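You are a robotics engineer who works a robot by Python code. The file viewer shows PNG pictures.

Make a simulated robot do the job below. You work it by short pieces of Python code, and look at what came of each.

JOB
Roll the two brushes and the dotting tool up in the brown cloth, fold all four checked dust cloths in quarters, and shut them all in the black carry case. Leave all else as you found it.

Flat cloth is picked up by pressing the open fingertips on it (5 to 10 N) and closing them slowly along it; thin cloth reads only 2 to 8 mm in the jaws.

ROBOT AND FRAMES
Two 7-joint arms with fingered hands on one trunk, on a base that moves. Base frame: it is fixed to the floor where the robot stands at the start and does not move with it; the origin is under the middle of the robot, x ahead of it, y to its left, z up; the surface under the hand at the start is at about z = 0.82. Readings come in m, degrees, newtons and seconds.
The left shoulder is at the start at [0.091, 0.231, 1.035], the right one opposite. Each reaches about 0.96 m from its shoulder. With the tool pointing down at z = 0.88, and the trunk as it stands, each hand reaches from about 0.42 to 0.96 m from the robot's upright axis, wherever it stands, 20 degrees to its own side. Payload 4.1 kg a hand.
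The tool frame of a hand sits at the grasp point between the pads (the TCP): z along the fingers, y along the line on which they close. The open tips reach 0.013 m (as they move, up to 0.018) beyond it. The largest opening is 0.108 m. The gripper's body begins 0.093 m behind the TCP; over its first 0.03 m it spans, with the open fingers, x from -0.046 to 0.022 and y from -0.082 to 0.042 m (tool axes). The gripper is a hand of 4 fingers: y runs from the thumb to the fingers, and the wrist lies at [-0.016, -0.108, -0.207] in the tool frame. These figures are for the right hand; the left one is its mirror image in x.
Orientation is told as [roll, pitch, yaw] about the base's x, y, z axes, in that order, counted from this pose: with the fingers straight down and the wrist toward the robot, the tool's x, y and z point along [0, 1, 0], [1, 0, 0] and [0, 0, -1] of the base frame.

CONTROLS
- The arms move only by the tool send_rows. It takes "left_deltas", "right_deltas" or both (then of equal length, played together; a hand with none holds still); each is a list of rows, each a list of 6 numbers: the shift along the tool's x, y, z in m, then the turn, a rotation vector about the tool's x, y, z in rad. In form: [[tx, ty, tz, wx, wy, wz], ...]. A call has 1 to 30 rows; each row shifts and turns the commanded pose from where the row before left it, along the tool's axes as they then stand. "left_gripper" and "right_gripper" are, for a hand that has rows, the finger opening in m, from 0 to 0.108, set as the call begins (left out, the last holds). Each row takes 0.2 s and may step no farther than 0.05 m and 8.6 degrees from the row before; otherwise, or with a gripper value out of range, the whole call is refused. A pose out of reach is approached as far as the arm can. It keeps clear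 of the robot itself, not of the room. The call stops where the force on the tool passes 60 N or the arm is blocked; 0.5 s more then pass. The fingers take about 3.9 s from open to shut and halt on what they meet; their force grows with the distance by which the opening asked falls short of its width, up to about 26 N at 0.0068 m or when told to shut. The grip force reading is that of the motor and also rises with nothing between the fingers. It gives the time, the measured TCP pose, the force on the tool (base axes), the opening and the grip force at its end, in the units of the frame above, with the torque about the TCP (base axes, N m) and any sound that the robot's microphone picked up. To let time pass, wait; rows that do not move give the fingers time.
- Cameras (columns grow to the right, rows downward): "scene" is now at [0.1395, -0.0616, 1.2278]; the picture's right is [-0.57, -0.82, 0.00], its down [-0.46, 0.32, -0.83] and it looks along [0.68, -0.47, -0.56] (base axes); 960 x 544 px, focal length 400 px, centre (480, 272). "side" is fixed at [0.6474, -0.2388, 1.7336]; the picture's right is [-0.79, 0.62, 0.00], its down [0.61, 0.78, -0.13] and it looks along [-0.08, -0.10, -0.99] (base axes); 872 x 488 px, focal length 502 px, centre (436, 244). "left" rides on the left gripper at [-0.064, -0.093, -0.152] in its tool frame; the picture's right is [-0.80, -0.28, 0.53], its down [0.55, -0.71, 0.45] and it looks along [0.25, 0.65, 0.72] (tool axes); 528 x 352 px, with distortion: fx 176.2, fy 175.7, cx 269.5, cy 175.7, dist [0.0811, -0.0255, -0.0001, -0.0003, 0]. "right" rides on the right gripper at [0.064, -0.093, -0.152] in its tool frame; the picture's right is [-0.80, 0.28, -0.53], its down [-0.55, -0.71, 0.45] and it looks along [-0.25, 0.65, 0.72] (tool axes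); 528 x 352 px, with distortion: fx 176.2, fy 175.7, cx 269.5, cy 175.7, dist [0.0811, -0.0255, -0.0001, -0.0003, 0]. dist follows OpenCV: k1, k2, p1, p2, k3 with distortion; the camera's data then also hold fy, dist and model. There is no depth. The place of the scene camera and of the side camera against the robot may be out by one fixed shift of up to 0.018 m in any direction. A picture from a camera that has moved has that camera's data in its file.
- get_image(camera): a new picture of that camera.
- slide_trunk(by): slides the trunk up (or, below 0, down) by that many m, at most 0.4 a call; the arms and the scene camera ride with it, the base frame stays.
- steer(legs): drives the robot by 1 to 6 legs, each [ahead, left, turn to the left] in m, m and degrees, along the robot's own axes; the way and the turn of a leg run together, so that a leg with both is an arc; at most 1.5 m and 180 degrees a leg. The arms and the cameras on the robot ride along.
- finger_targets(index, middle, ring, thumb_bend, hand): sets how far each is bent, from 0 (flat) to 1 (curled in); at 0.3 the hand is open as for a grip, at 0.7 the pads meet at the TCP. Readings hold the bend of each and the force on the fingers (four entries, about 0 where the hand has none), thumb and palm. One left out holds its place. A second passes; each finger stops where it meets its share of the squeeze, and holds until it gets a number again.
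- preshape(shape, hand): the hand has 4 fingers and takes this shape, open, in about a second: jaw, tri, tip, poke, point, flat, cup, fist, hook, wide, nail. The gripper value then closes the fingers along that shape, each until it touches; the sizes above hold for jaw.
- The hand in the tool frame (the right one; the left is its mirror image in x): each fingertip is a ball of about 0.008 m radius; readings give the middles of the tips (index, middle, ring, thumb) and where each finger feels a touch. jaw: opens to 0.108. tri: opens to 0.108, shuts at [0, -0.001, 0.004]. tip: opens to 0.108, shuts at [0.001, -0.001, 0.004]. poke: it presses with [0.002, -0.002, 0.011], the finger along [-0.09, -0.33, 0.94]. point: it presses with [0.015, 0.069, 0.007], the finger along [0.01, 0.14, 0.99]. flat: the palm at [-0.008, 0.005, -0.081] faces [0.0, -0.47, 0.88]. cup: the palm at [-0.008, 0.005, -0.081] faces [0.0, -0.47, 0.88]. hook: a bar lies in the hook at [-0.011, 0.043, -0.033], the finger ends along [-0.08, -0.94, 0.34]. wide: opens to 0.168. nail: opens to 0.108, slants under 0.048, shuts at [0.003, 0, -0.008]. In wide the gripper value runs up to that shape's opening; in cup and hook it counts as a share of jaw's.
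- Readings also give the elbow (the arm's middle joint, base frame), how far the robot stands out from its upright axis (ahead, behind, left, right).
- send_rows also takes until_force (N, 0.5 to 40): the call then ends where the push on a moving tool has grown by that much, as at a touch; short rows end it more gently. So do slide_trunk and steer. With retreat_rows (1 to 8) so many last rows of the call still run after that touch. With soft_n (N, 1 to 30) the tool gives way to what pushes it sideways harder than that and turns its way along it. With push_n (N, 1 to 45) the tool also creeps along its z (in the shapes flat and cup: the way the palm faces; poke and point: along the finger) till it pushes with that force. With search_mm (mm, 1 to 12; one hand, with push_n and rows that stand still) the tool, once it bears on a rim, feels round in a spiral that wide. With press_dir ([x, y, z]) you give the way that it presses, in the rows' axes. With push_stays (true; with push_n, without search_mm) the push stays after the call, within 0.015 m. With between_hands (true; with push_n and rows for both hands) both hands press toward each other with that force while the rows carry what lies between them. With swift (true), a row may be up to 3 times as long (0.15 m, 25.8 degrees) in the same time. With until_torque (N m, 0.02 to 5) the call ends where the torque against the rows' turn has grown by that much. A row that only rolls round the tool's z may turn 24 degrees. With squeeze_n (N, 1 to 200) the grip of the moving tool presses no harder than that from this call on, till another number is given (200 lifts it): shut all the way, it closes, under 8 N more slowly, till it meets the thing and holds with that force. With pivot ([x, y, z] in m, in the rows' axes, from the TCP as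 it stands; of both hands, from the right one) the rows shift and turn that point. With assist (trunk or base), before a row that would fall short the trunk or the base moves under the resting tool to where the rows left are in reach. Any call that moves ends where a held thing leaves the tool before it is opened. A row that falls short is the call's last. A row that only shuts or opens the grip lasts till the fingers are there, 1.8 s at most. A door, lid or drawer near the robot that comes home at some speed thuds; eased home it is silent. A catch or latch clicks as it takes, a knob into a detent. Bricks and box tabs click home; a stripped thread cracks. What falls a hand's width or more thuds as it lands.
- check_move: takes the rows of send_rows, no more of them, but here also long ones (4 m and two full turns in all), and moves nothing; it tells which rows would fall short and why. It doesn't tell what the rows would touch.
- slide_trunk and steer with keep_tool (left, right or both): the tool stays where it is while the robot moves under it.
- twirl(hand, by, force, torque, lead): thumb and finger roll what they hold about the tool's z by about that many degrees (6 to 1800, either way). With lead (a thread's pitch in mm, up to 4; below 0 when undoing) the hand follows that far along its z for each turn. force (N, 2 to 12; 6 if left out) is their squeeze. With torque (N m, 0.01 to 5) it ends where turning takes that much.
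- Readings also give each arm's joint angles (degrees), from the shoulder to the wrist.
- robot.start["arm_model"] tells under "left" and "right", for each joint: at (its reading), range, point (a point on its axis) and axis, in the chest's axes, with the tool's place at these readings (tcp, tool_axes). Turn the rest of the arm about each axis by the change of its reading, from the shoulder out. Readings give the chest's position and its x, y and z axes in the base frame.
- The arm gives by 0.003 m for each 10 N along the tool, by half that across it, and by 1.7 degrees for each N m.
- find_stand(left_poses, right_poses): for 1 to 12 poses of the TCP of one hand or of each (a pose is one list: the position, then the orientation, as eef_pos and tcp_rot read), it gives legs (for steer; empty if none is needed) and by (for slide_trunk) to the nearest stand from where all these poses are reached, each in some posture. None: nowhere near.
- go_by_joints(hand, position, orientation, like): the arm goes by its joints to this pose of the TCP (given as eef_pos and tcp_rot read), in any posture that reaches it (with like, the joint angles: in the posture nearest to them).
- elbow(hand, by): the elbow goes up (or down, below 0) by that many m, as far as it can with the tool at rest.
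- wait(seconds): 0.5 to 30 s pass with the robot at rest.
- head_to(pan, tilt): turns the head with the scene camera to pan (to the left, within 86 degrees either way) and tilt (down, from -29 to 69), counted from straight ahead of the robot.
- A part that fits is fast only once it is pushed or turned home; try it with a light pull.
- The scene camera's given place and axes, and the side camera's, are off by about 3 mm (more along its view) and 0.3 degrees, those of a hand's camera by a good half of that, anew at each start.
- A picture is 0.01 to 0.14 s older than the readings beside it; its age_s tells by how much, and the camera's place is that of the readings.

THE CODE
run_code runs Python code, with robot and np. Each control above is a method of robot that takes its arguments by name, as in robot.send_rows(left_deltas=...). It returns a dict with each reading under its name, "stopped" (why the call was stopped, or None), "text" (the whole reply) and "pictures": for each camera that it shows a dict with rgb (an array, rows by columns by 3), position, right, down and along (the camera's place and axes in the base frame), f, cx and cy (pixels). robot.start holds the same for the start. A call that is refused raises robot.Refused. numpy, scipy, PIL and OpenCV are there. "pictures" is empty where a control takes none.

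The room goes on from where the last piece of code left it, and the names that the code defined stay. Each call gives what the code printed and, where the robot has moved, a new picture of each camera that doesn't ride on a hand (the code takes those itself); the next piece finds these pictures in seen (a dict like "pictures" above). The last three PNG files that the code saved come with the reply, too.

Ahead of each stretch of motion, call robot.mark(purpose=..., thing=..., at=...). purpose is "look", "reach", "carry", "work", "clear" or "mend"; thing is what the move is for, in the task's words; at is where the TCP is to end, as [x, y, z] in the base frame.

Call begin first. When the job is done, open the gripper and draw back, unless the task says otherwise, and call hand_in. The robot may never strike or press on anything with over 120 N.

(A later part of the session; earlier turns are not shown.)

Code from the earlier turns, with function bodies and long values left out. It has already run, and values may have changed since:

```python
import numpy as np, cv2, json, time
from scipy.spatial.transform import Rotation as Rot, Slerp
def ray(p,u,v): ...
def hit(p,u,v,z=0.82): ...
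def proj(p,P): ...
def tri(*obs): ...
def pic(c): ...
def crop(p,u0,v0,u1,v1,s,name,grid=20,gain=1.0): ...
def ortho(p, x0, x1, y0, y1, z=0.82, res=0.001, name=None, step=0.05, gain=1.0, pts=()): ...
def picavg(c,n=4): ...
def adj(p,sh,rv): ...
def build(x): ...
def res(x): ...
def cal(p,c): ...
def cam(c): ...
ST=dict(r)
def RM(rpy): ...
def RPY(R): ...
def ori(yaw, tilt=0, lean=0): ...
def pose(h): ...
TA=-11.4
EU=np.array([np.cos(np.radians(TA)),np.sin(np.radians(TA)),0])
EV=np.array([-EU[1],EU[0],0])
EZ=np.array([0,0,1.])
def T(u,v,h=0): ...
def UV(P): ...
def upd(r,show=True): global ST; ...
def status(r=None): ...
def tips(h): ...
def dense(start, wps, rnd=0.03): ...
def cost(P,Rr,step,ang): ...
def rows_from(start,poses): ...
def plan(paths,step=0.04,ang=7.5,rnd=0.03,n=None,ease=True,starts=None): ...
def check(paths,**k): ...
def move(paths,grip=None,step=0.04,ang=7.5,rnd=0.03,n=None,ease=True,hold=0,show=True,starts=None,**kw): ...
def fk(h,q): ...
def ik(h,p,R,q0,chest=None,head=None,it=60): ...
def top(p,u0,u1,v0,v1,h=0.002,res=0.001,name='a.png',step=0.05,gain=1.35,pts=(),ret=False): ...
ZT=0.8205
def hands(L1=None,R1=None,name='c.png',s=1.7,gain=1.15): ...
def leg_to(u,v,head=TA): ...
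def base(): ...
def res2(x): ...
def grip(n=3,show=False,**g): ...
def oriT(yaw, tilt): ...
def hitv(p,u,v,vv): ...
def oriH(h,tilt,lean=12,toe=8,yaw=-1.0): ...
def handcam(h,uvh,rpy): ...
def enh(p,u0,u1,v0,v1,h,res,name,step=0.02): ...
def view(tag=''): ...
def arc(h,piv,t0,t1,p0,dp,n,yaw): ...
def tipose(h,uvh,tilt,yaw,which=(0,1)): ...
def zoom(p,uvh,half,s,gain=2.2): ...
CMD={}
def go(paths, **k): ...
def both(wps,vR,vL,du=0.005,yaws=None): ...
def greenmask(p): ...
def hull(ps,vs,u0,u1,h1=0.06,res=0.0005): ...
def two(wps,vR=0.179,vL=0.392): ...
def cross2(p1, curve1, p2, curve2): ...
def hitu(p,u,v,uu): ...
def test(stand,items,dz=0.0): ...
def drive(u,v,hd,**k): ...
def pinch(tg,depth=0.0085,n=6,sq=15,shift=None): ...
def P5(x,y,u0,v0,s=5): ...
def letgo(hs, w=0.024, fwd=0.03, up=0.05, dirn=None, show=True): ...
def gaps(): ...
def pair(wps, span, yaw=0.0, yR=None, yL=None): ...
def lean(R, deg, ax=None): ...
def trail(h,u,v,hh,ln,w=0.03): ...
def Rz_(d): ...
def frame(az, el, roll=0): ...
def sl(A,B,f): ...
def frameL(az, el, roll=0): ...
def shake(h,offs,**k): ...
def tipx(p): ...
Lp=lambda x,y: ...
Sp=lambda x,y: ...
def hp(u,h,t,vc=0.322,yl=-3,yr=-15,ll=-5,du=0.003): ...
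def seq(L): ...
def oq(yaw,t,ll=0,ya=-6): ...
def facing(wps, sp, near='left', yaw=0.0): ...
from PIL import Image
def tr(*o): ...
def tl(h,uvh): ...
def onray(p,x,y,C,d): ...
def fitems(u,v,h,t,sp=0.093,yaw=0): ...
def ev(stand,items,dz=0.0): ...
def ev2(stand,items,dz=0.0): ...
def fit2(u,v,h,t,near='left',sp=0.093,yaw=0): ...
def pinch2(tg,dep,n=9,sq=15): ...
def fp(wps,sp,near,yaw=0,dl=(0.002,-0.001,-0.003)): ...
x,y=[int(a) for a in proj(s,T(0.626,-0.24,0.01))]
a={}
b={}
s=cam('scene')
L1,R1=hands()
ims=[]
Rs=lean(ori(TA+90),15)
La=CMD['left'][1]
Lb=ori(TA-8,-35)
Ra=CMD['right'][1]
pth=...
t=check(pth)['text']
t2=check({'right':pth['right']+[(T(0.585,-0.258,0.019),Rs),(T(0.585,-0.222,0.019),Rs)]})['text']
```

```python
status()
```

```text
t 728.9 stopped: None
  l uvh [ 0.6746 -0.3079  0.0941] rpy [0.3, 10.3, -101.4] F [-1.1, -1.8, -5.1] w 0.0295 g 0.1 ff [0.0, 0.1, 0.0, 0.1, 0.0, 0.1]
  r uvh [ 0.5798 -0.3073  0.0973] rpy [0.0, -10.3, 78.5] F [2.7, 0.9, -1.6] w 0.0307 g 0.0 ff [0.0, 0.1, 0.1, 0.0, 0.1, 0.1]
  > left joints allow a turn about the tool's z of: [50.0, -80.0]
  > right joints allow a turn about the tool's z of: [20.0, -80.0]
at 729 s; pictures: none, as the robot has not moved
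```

```python
S=cam('scene'); D=cam('side')
Image.fromarray(S['rgb']).save('a.png')
top(D,0.42,1.16,-0.56,0.5,res=0.001,name='b.png')
print({h:[(UV(p).round(3)) for p,R in v] for h,v in pth.items()})
```

```text
{'left': [array([ 0.675, -0.22 ,  0.16 ]), array([ 0.69, -0.12,  0.23]), array([ 0.73 , -0.085,  0.28 ])], 'right': [array([ 0.581, -0.295,  0.09 ]), array([ 0.583, -0.275,  0.07 ]), array([ 0.585, -0.258,  0.04 ])]}
at 729 s; pictures: a.png, b.png
```

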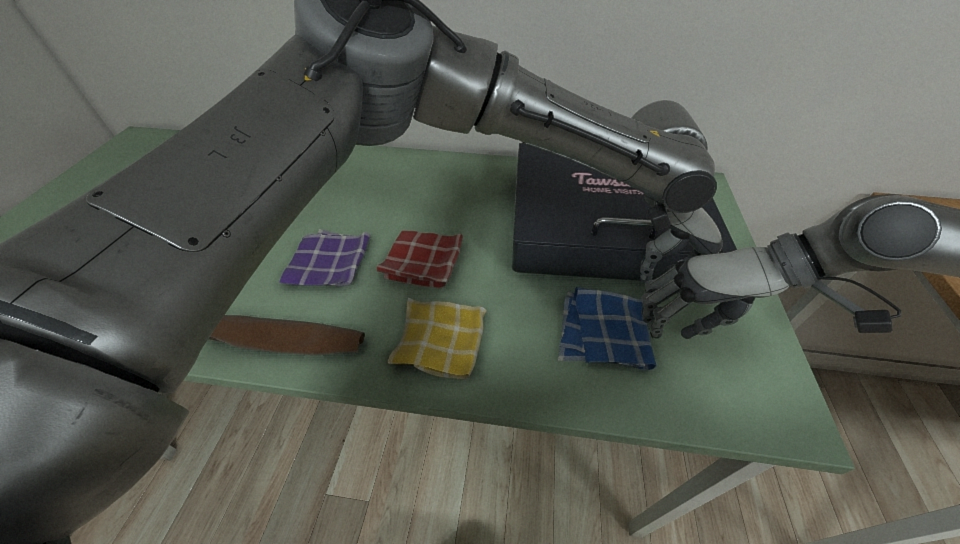

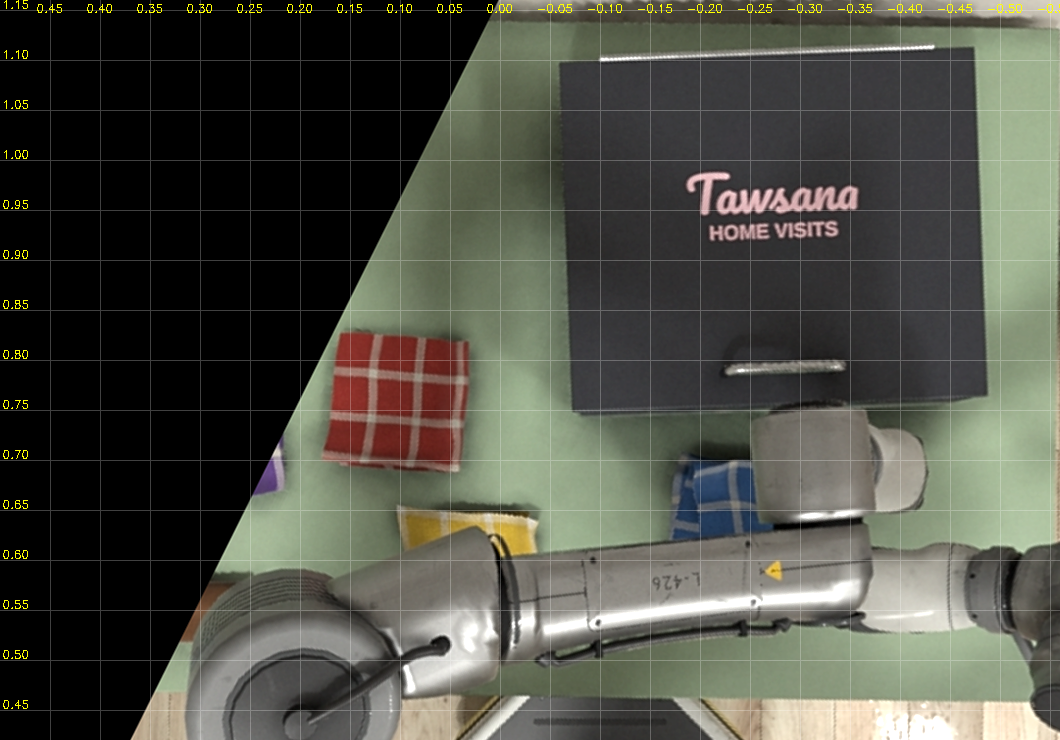

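```python
top(S,0.52,0.76,-0.36,-0.12,h=0.008,res=0.0003,name='a.png',step=0.02,gain=1.8)
L1,R1=hands()
```

```text
at 729 s; pictures: a.png, c.png
```

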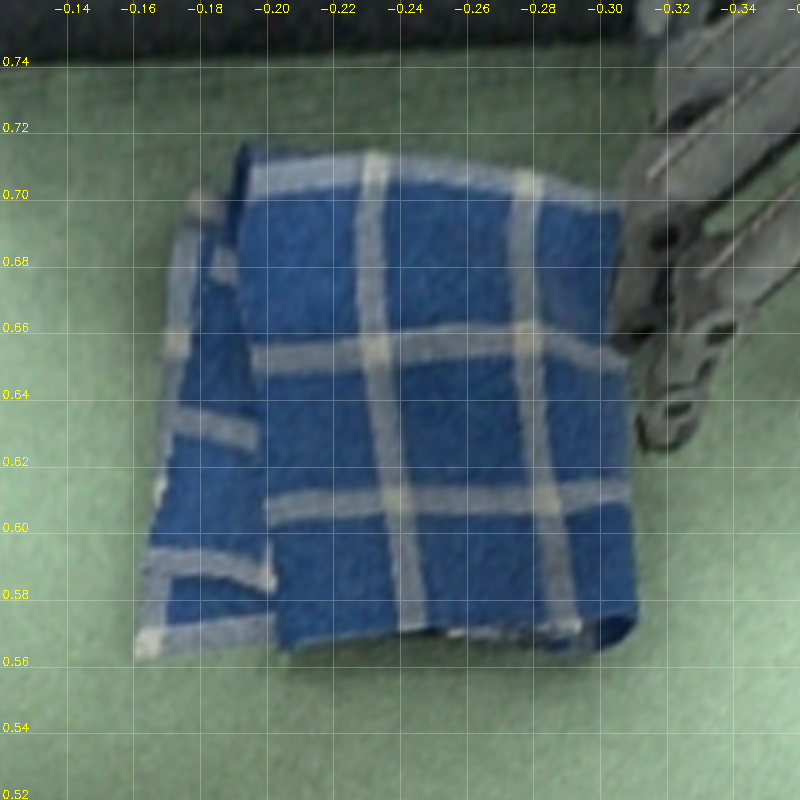

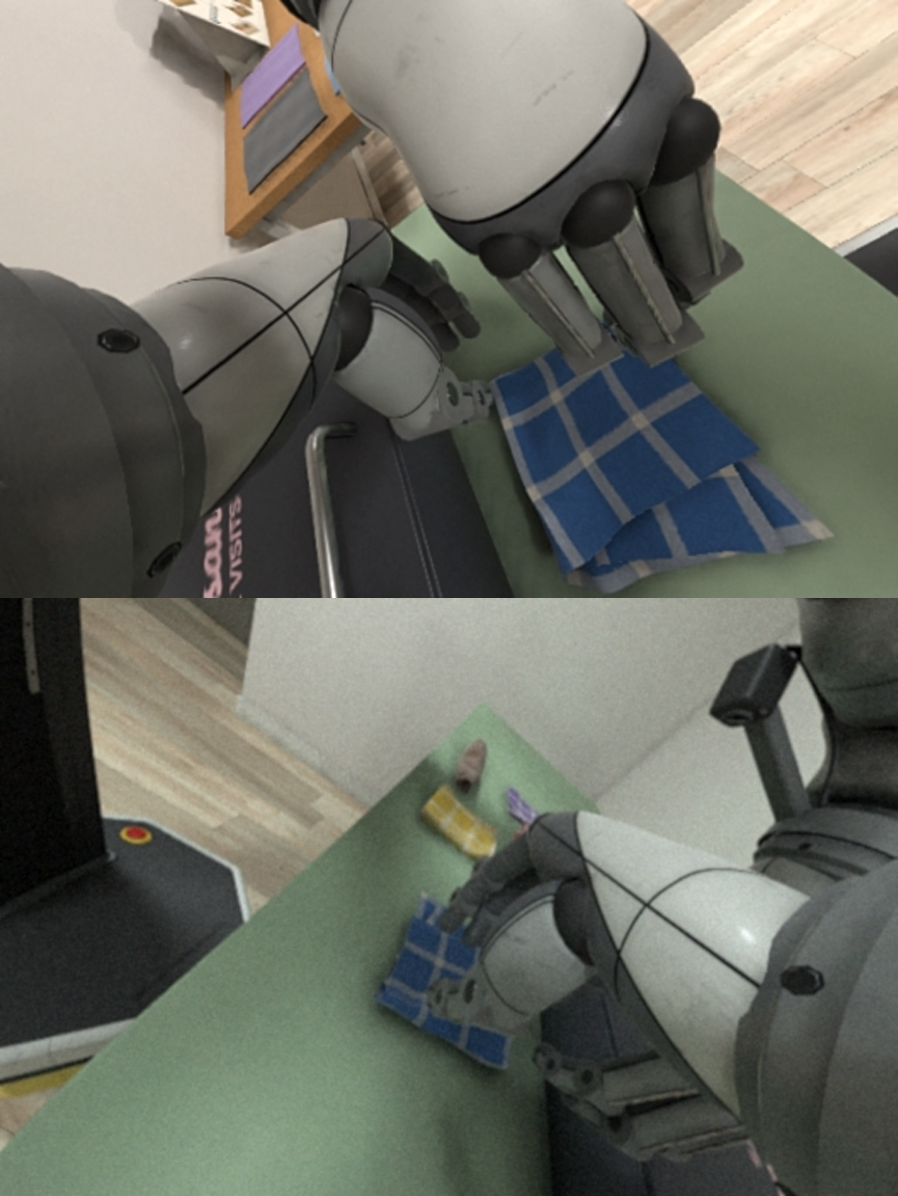

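```python
robot.mark(purpose='mend',thing='blue checked dust cloth (even its top half)',at=T(0.585,-0.258,0.04).tolist())
r=go(pth,step=0.03)
print(ST['right_fingertips'])
p,R=pose('right')
print([UV(p+R@np.array(t)).round(4) for t in ST['right_fingertips']])
L1,R1=hands()
```

```text
t 732.2 stopped: None
  l uvh [ 0.7304 -0.0839  0.2798] rpy [0.2, -35.0, -19.5] F [-1.4, -0.1, 0.3] w 0.0295 g 0.0 ff [0.1, 0.1, 0.1, 0.1, 0.1, 0.0]
  r uvh [ 0.5861 -0.2563  0.0392] rpy [0.0, 14.8, 78.5] F [2.1, -1.0, 1.2] w 0.0307 g 0.0 ff [0.0, 0.0, 0.0, 0.1, 0.0, 0.1]
  > left joints allow a turn about the tool's z of: [230.0, -60.0]
  > right joints allow a turn about the tool's z of: [100.0, -190.0]
[[0.0088, 0.0232, 0.0045], [-0.0101, 0.0227, 0.0031], [-0.0281, 0.0229, -0.0002], [-0.001, -0.0232, 0.0026]]
[array([ 0.5774, -0.235 ,  0.0289]), array([ 0.5963, -0.2352,  0.0304]), array([ 0.6143, -0.2342,  0.0335]), array([ 0.5871, -0.2794,  0.0426])]
at 732 s; pictures: scene, side, c.png
```

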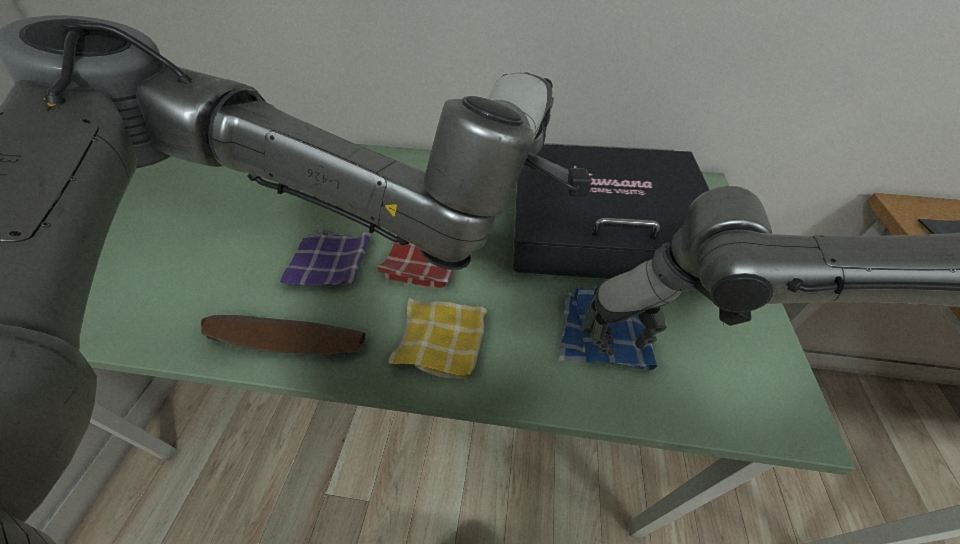

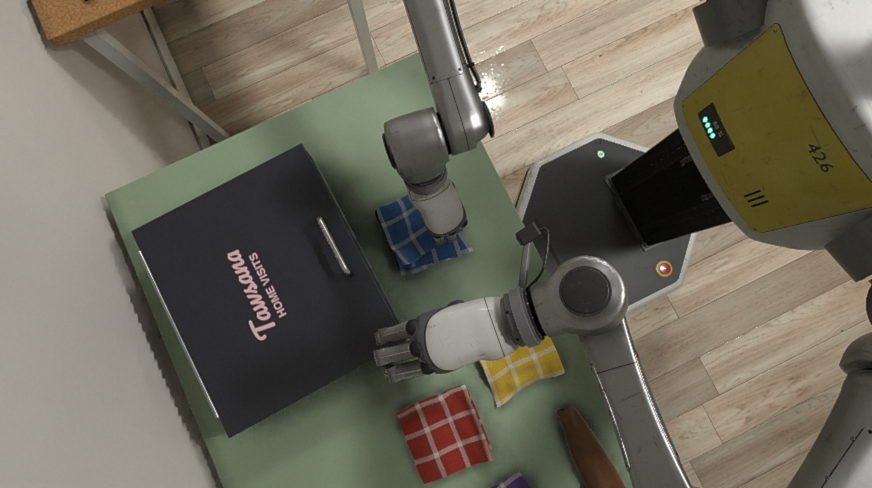

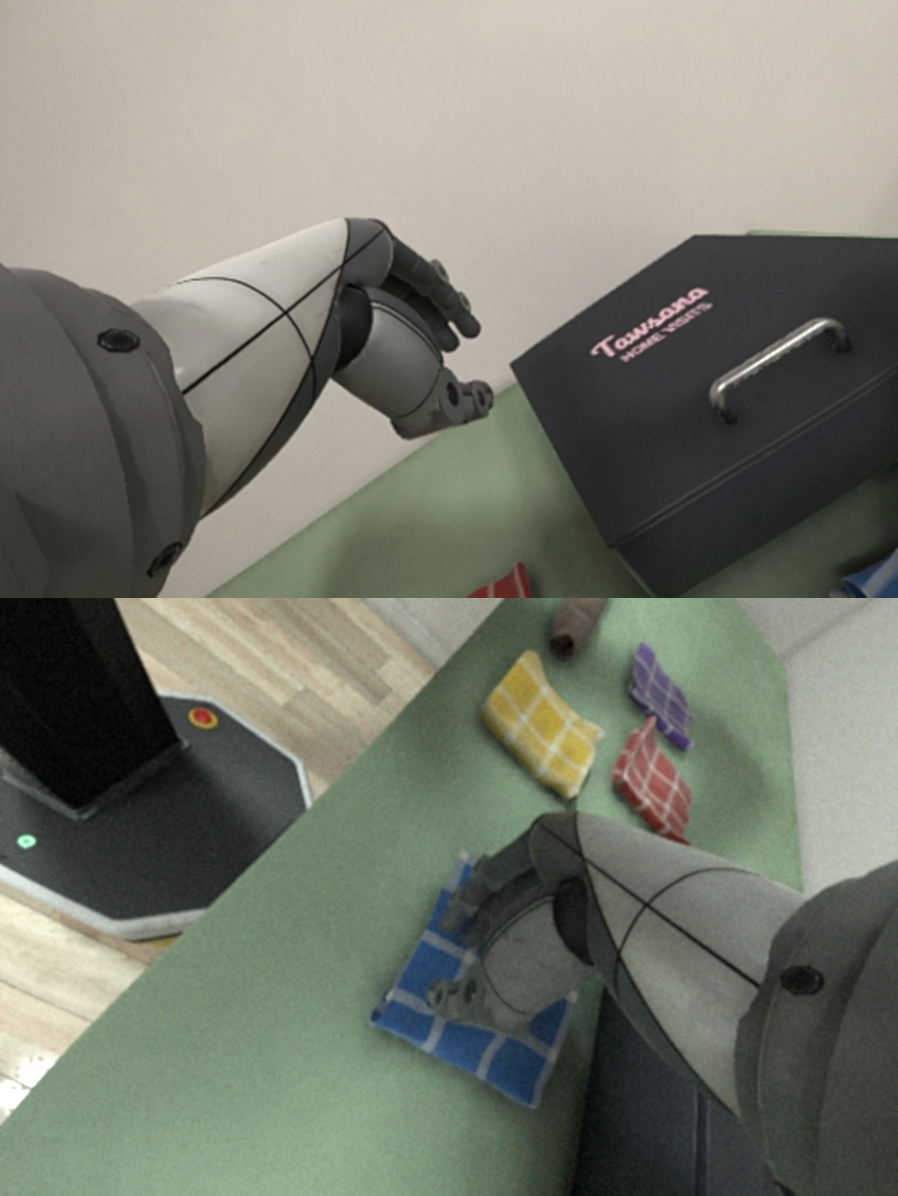

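```python
Rs=lean(ori(TA+90),15)
robot.mark(purpose='mend',thing='blue checked dust cloth (even its top half)',at=T(0.585,-0.222,0.021).tolist())
r=go({'right':[(T(0.585,-0.258,0.021),Rs)]},step=0.006,ease=False)
r=go({'right':[(T(0.585,-0.238,0.021),Rs)]},step=0.007,ease=False)
S=cam('scene')
top(S,0.52,0.76,-0.36,-0.12,h=0.008,res=0.0003,name='a.png',step=0.02,gain=1.8)
L1,R1=hands()
```

```text
t 733.2 stopped: None
  l uvh [ 0.7302 -0.0837  0.2798] rpy [0.3, -35.0, -19.6] F [-1.3, 0.0, 0.3] w 0.0295 g 0.1 ff [0.0, 0.0, 0.0, 0.1, 0.0, 0.1]
  r uvh [ 0.5857 -0.2553  0.0213] rpy [0.0, 14.6, 78.5] F [2.9, -0.7, 2.4] w 0.0307 g 0.0 ff [0.0, 0.0, 0.0, 0.1, 0.0, 0.0]
  > right joints allow a turn about the tool's z of: [100.0, -190.0]
t 734.3 stopped: None
  l uvh [ 0.7303 -0.0839  0.2797] rpy [0.3, -35.0, -19.6] F [-1.2, -0.3, 0.4] w 0.0295 g 0.0 ff [0.1, 0.1, 0.0, 0.0, 0.1, 0.0]
  r uvh [ 0.5863 -0.2366  0.021 ] rpy [-0.1, 14.7, 78.5] F [1.4, -2.4, 2.1] w 0.0304 g 0.0 ff [0.0, 0.0, 0.0, 0.0, 0.1, 0.0]
  > right joints allow a turn about the tool's z of: [100.0, -190.0]
at 734 s; pictures: scene, side, a.png, c.png
```

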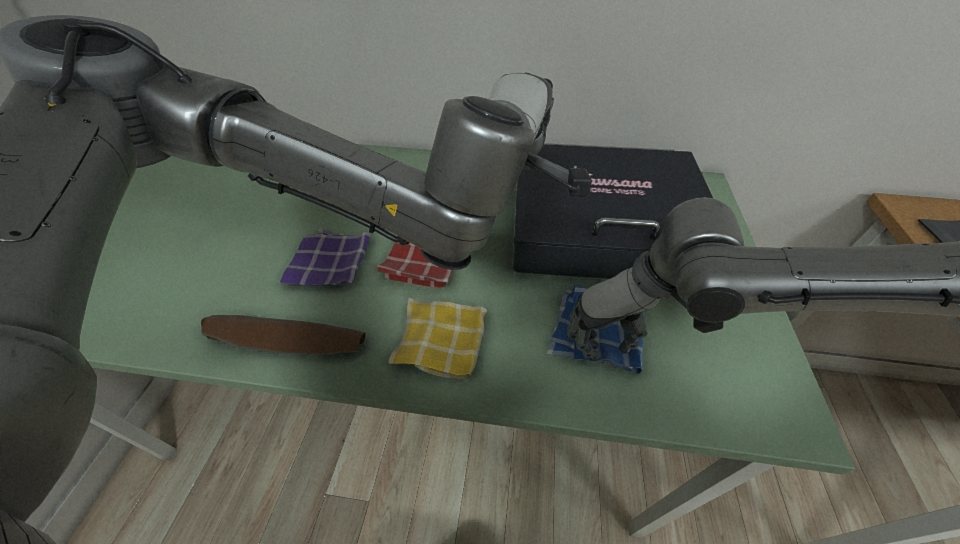

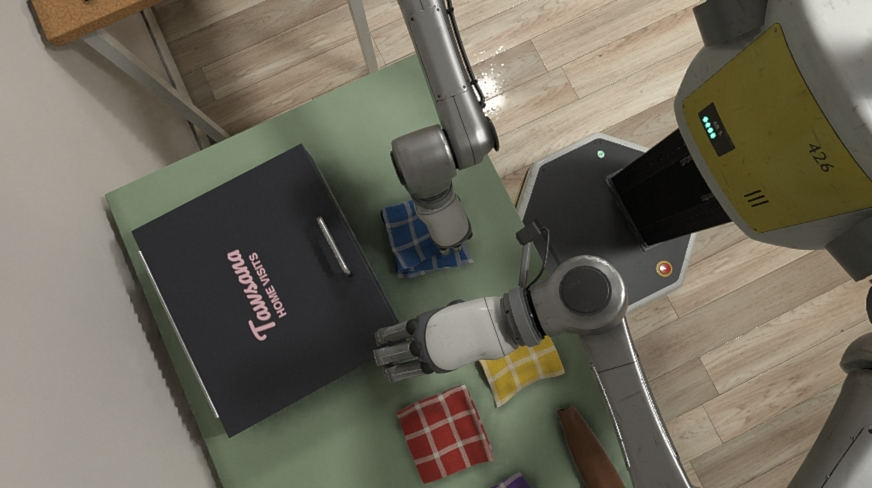

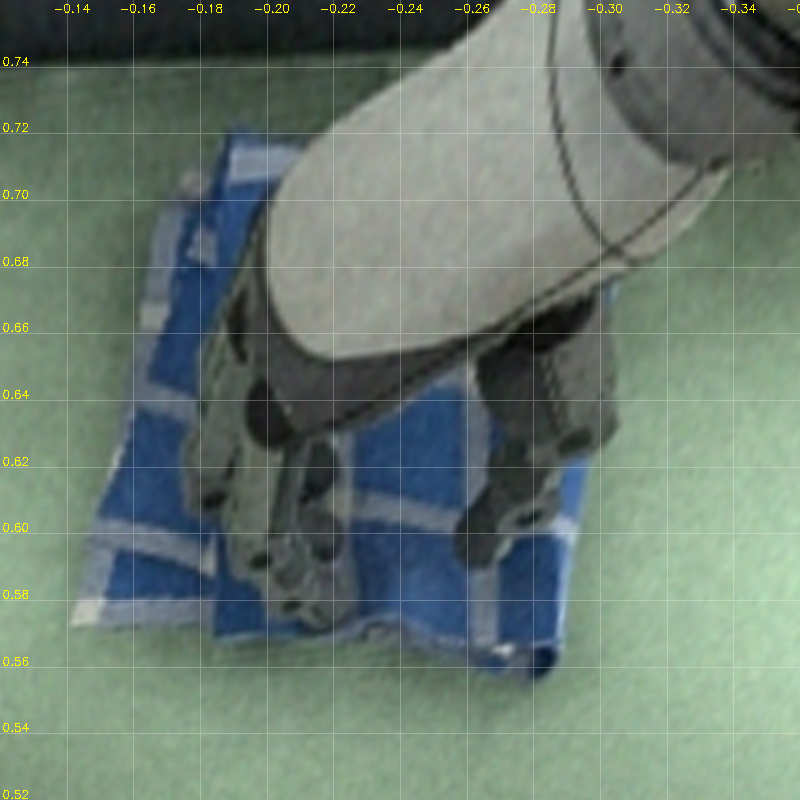

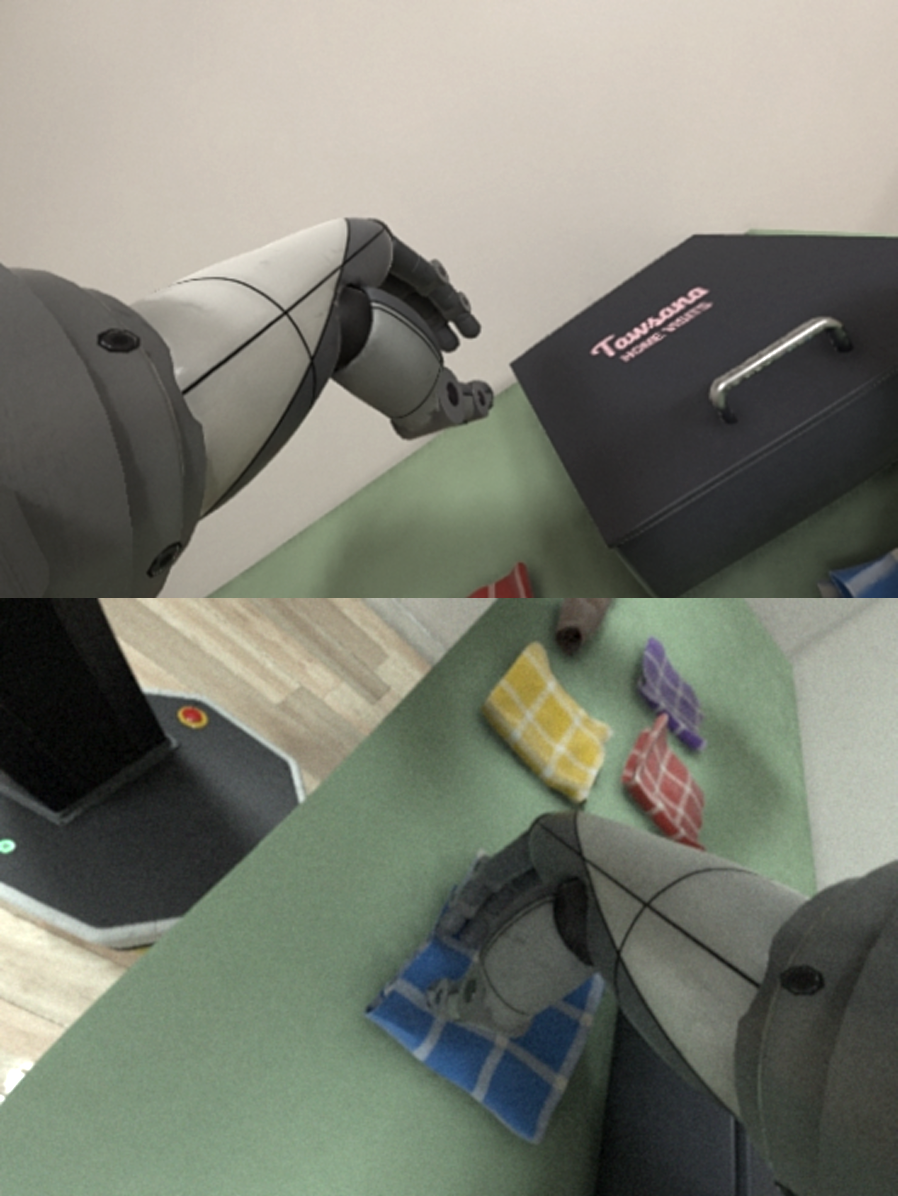

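```python
R3=lean(ori(TA+90),3)
robot.mark(purpose='mend',thing='blue checked dust cloth (even its top half)',at=T(0.597,-0.183,0.0135).tolist())
r=go({'right':[(T(0.587,-0.236,0.036),Rs),(T(0.595,-0.20,0.036),lean(ori(TA+90),7)),(T(0.597,-0.1835,0.024),R3)]},step=0.012,rnd=0.012,grip={'right':0.047},show=False)
r=go({'right':[(T(0.597,-0.1835,0.013),R3)]},step=0.005,ease=False)
p,R=pose('right')
print([UV(p+R@np.array(t)).round(4) for t in ST['right_fingertips']])
print({k:v for k,v in ST.items() if k.startswith('right') and 'bend' in k})
S=cam('scene')
top(S,0.52,0.76,-0.36,-0.12,h=0.008,res=0.0003,name='a.png',step=0.02,gain=1.8)
L1,R1=hands()
```

```text
t 737.5 stopped: None
  l uvh [ 0.7299 -0.0835  0.2798] rpy [0.3, -35.0, -19.6] F [-0.5, -0.2, 0.9] w 0.0295 g 0.1 ff [0.0, 0.1, 0.0, 0.0, 0.0, 0.0]
  r uvh [ 0.5976 -0.1813  0.0152] rpy [-0.1, 2.6, 78.7] F [1.8, 0.4, 7.2] w 0.0471 g 0.1 ff [0.0, 0.1, 0.1, 0.1, 0.1, 0.0]
  > right joints allow a turn about the tool's z of: [110.0, -190.0]
[array([ 0.5896, -0.1502,  0.0096]), array([ 0.6078, -0.1516,  0.0111]), array([ 0.6257, -0.1498,  0.014 ]), array([ 0.6001, -0.2129,  0.0132])]
{'right_bend': [0.53, 0.54, 0.52, 0.52]}
at 737 s; pictures: scene, side, a.png, c.png
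```

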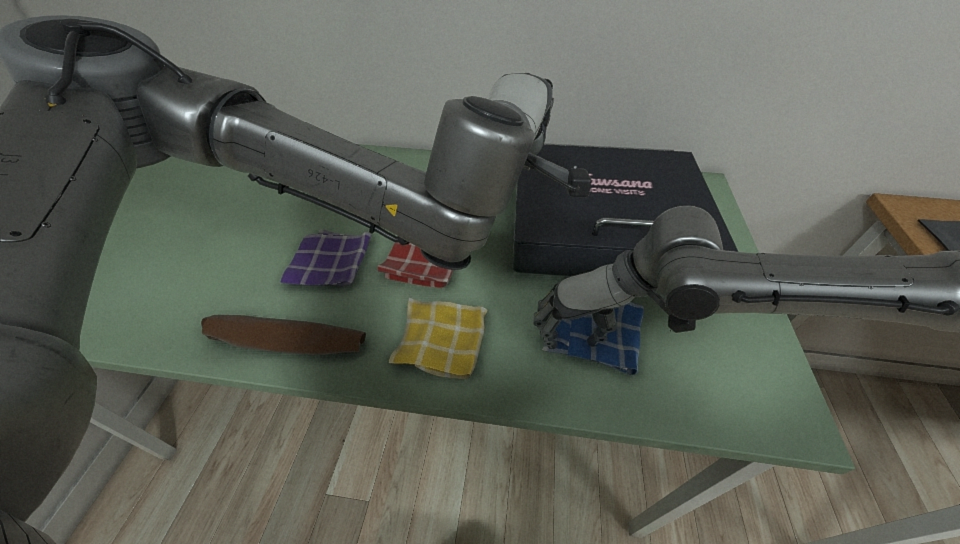

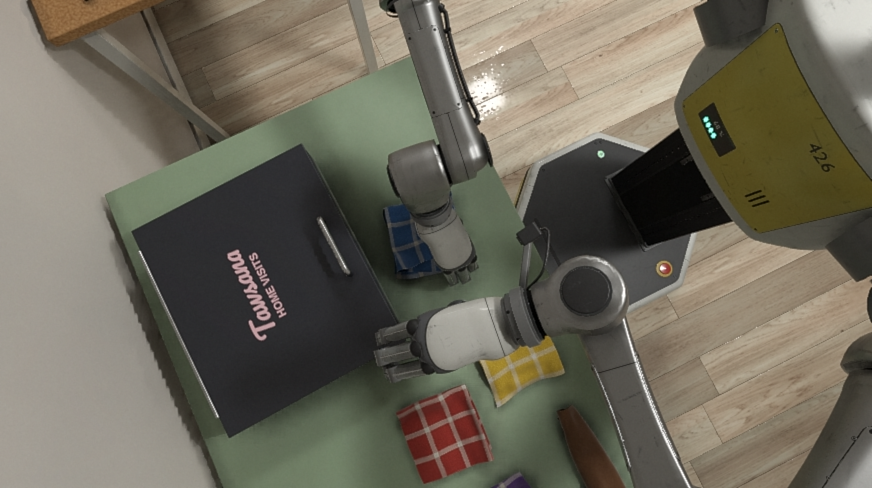

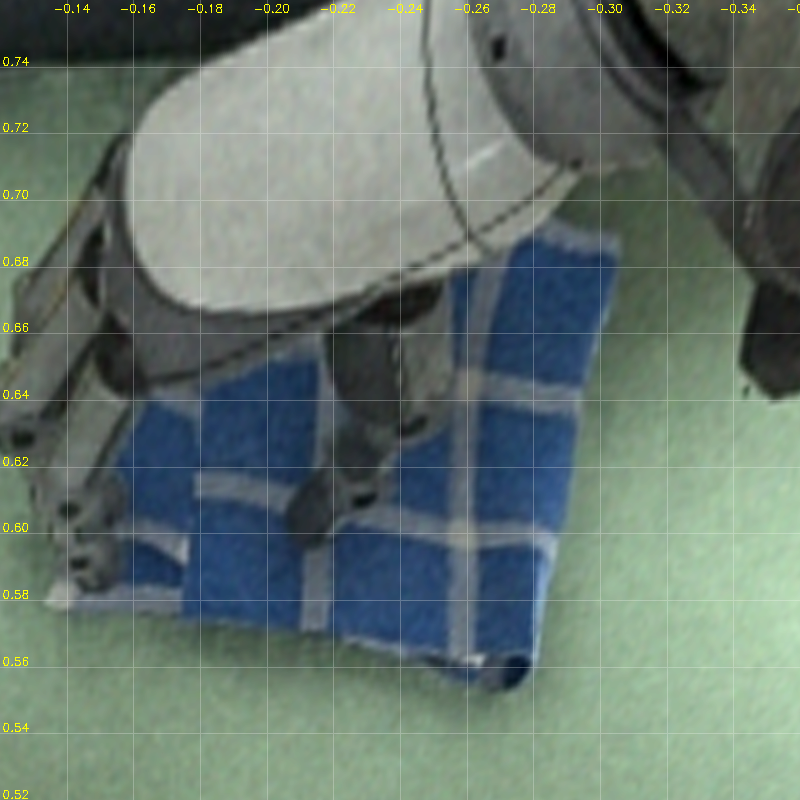

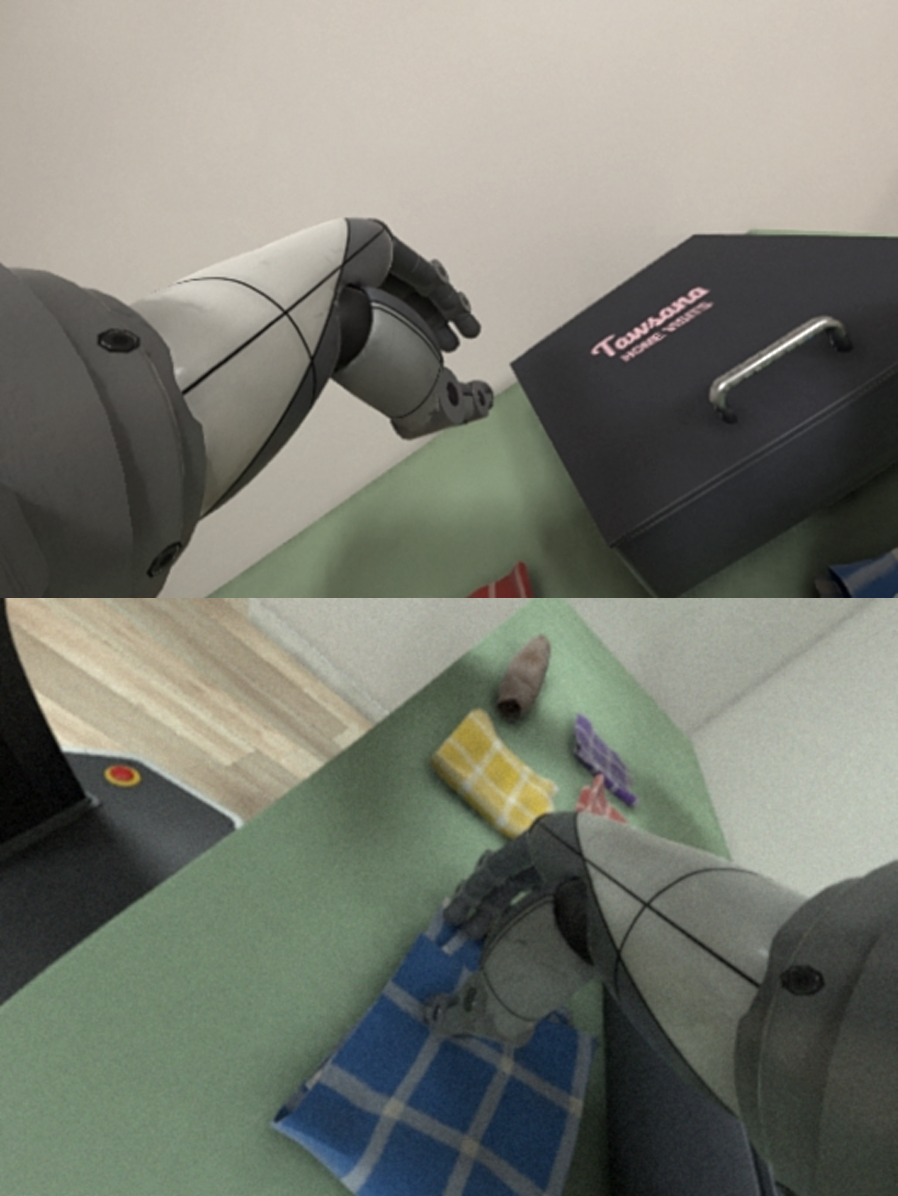

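```python
r=upd(robot.finger_targets(thumb_bend=0.70,hand='right'))
p,R=pose('right')
print([UV(p+R@np.array(t)).round(4) for t in ST['right_fingertips']],ST['right_bend'])
S=cam('scene')
top(S,0.52,0.76,-0.36,-0.12,h=0.008,res=0.0003,name='a.png',step=0.02,gain=1.8)
L1,R1=hands()
```

```text
t 738.7 stopped: None
  l uvh [ 0.7301 -0.0838  0.2798] rpy [0.3, -35.0, -19.6] F [-0.6, -0.1, 0.8] w 0.0295 g 0.0 ff [0.1, 0.0, 0.0, 0.0, 0.0, 0.0]
  r uvh [ 0.5977 -0.1814  0.0155] rpy [-0.1, 2.8, 78.7] F [2.5, 0.1, 7.5] w 0.0264 g 0.1 ff [0.1, 0.0, 0.1, 0.1, 0.0, 0.0]
[array([ 0.5882, -0.151 ,  0.0096]), array([ 0.6073, -0.1518,  0.01  ]), array([ 0.6257, -0.15  ,  0.0142]), array([ 0.5963, -0.1913,  0.012 ])] [0.53, 0.53, 0.52, 0.71]
at 739 s; pictures: scene, side, a.png, c.png
```

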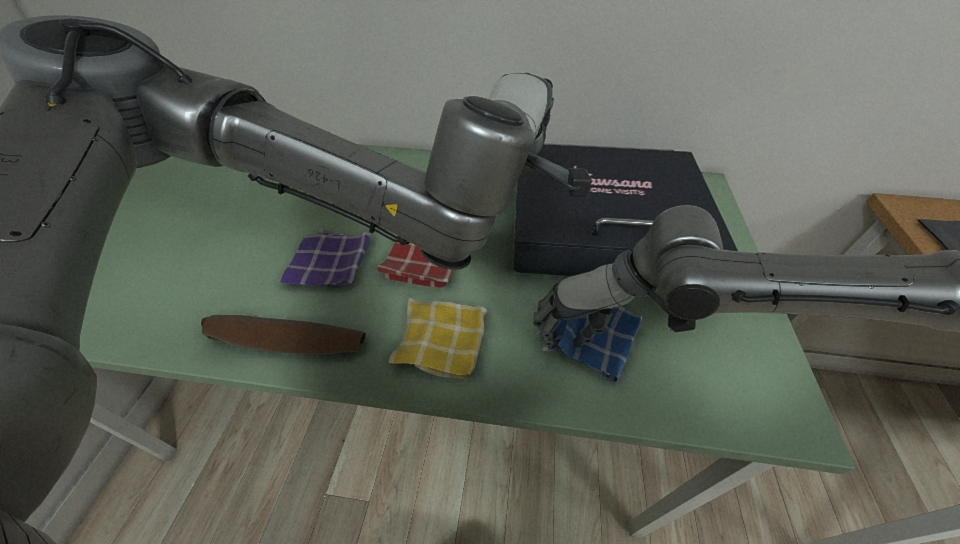

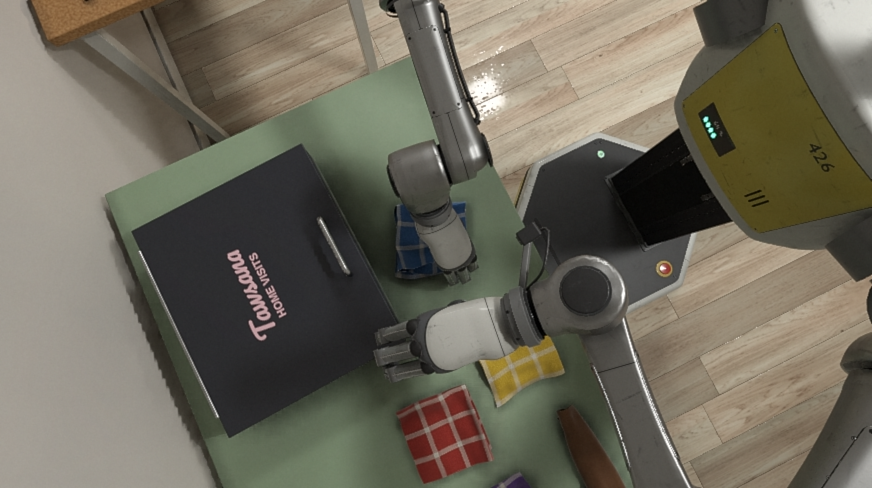

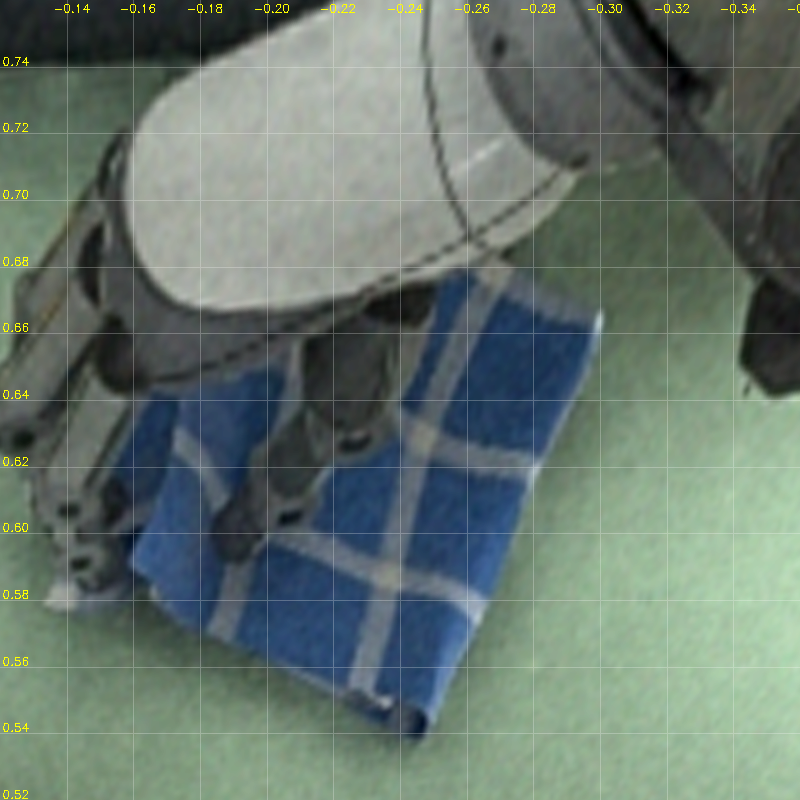

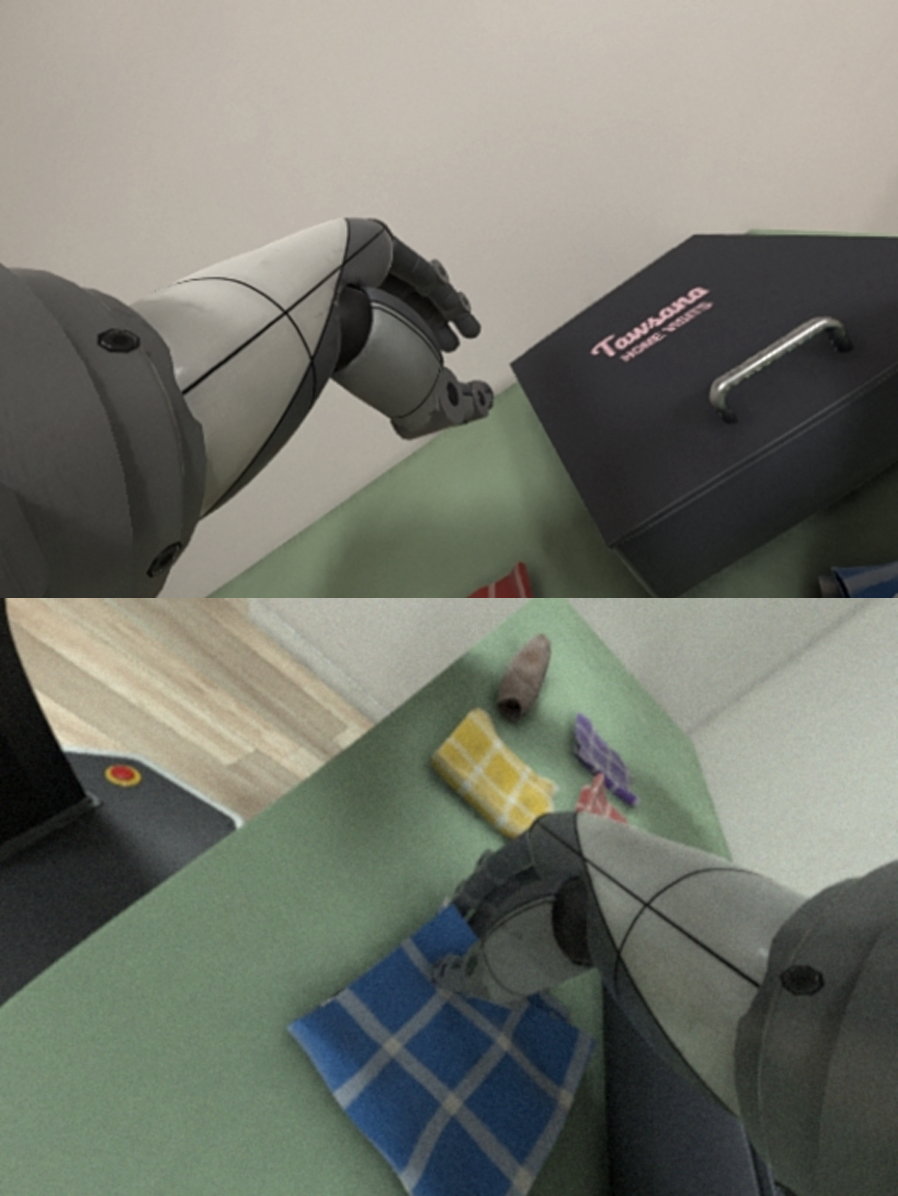

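```python
for stand in [(0.099,-0.094,-0.5),(0.18,-0.11,0)]:
    for yaw,(u,v) in [(0,(0.625,-0.30)),(-12,(0.62,-0.287)),(-25,(0.60,-0.27))]:
        print(stand,yaw,[ev2(stand,fit2(u,v,hh,0,near=n,yaw=yaw)) for n in ('left','right') for hh in (0.008,0.23)])
```

```text
(0.099, -0.094, -0.5) 0 [[40, 36], [34, 31], [37, 18], [44, 13]]
(0.099, -0.094, -0.5) -12 [[41, 30], [34, 25], [35, 13], [42, 7]]
(0.099, -0.094, -0.5) -25 [[40, 21], [34, 15], [34, 8], [41, -9]]
(0.18, -0.11, 0) 0 [[28, 19], [19, 14], [41, 4], [34, -13]]
(0.18, -0.11, 0) -12 [[27, 15], [19, 8], [41, 1], [37, -64]]
(0.18, -0.11, 0) -25 [[25, 8], [18, 0], [40, -14], [38, -135]]
at 739 s; pictures: none, as the robot has not moved
```

```python
r=upd(robot.finger_targets(thumb_bend=0.52,hand='right'),show=False)
S=cam('scene')
top(S,0.52,0.76,-0.36,-0.12,h=0.008,res=0.0003,name='a.png',step=0.02,gain=1.8)
status()
```

```text
t 739.8 stopped: None
  l uvh [ 0.7301 -0.0836  0.2798] rpy [0.3, -35.0, -19.6] F [-0.4, -0.1, 0.6] w 0.0295 g 0.1 ff [0.0, 0.1, 0.0, 0.0, 0.1, 0.0]
  r uvh [ 0.5976 -0.1811  0.0152] rpy [-0.1, 2.6, 78.7] F [1.8, 0.2, 6.2] w 0.0484 g 0.0 ff [0.0, 0.0, 0.0, 0.0, 0.0, 0.0]
at 740 s; pictures: scene, side, a.png
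```

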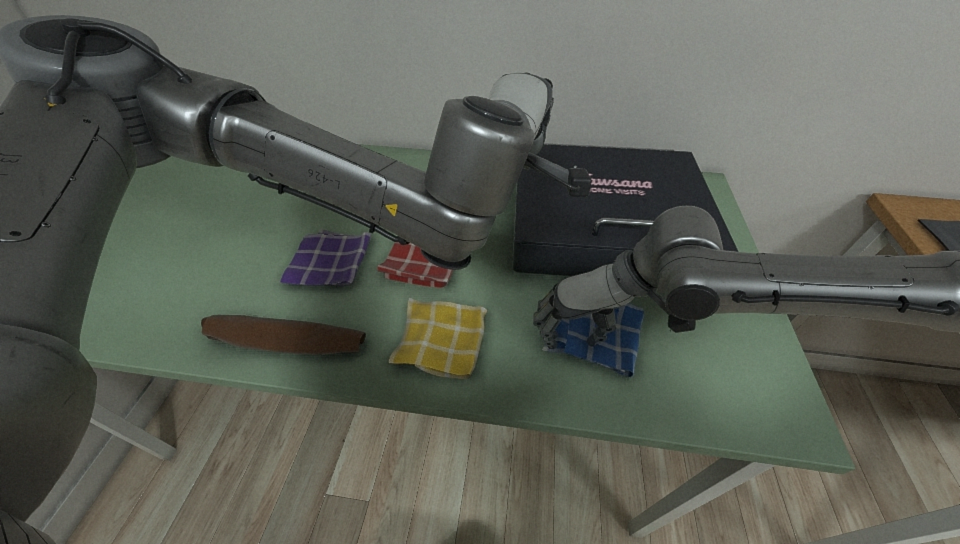

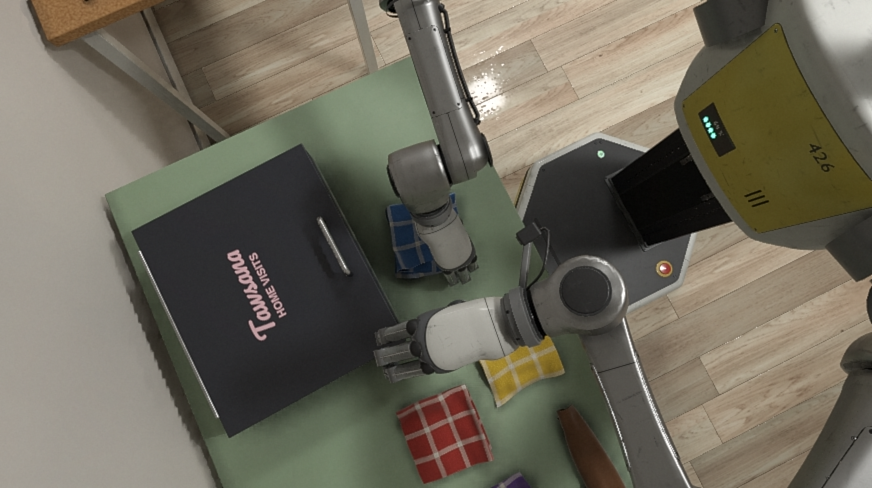

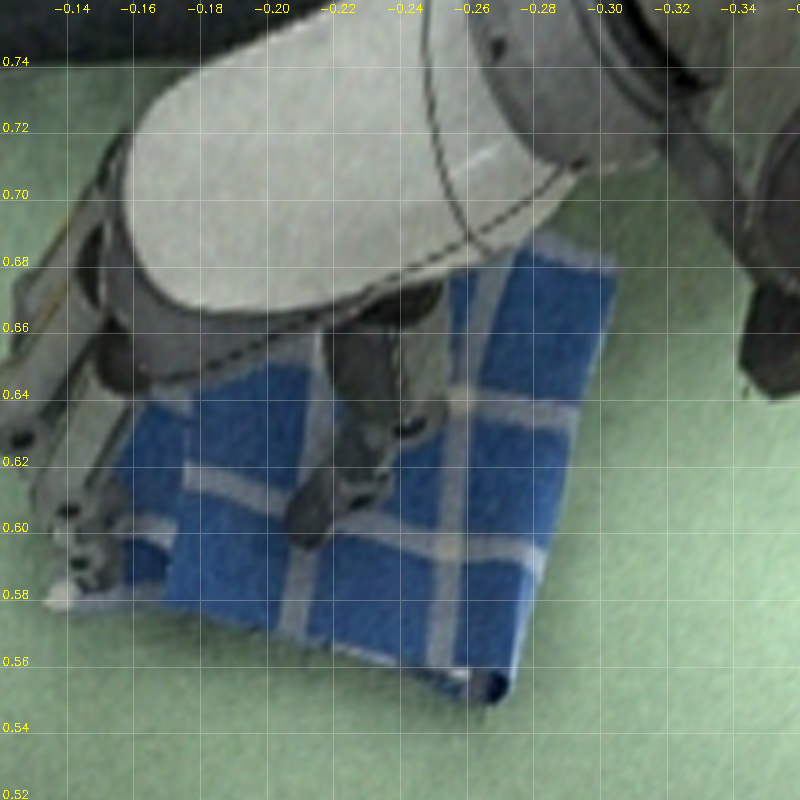

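```python
CY=2.0
cu=np.cos(np.radians(CY))*EU+np.sin(np.radians(CY))*EV; cv=-np.sin(np.radians(CY))*EU+np.cos(np.radians(CY))*EV
HG=T(1.0665,-0.251,0.08)
def lidR(th): return Rot.from_rotvec(np.radians(th)*cv).as_matrix()
def lidP(P,th): return HG+lidR(th)@(P-HG)
print(UV(lidP(T(0.778,-0.262,0.117),50)))
Rh=ori(TA+CY,-35)
bar=T(0.778,-0.262,0.117)
pre=bar-0.045*Rh[:,2]
p1={'right':[(T(0.598,-0.183,0.05),R3),(T(0.64,-0.24,0.14),ori(TA+50,-12)),(T(0.72,-0.264,0.18),ori(TA+10,-30)),(pre,Rh)]}
c=check(p1,step=0.03)
Pg=bar+0.005*Rh[:,2]
p2={'right':p1['right']+[(Pg,Rh)]+[(lidP(Pg,t),lidR(t)@Rh) for t in (10,20,30,40,50)]}
c=check(p2,step=0.04)
```

```text
[ 0.9094 -0.2574  0.3249]
16 rows: every row is in reach
right fingertips at the last pose, as now bent (base frame): [[0.714, -0.403, 0.986], [0.71, -0.421, 0.986], [0.707, -0.439, 0.99], [0.661, -0.406, 0.951]]
23 rows: every row is in reach
right fingertips at the last pose, as now bent (base frame): [[0.869, -0.428, 1.126], [0.865, -0.447, 1.127], [0.865, -0.465, 1.13], [0.808, -0.43, 1.143]]
at 740 s; pictures: scene, side
```

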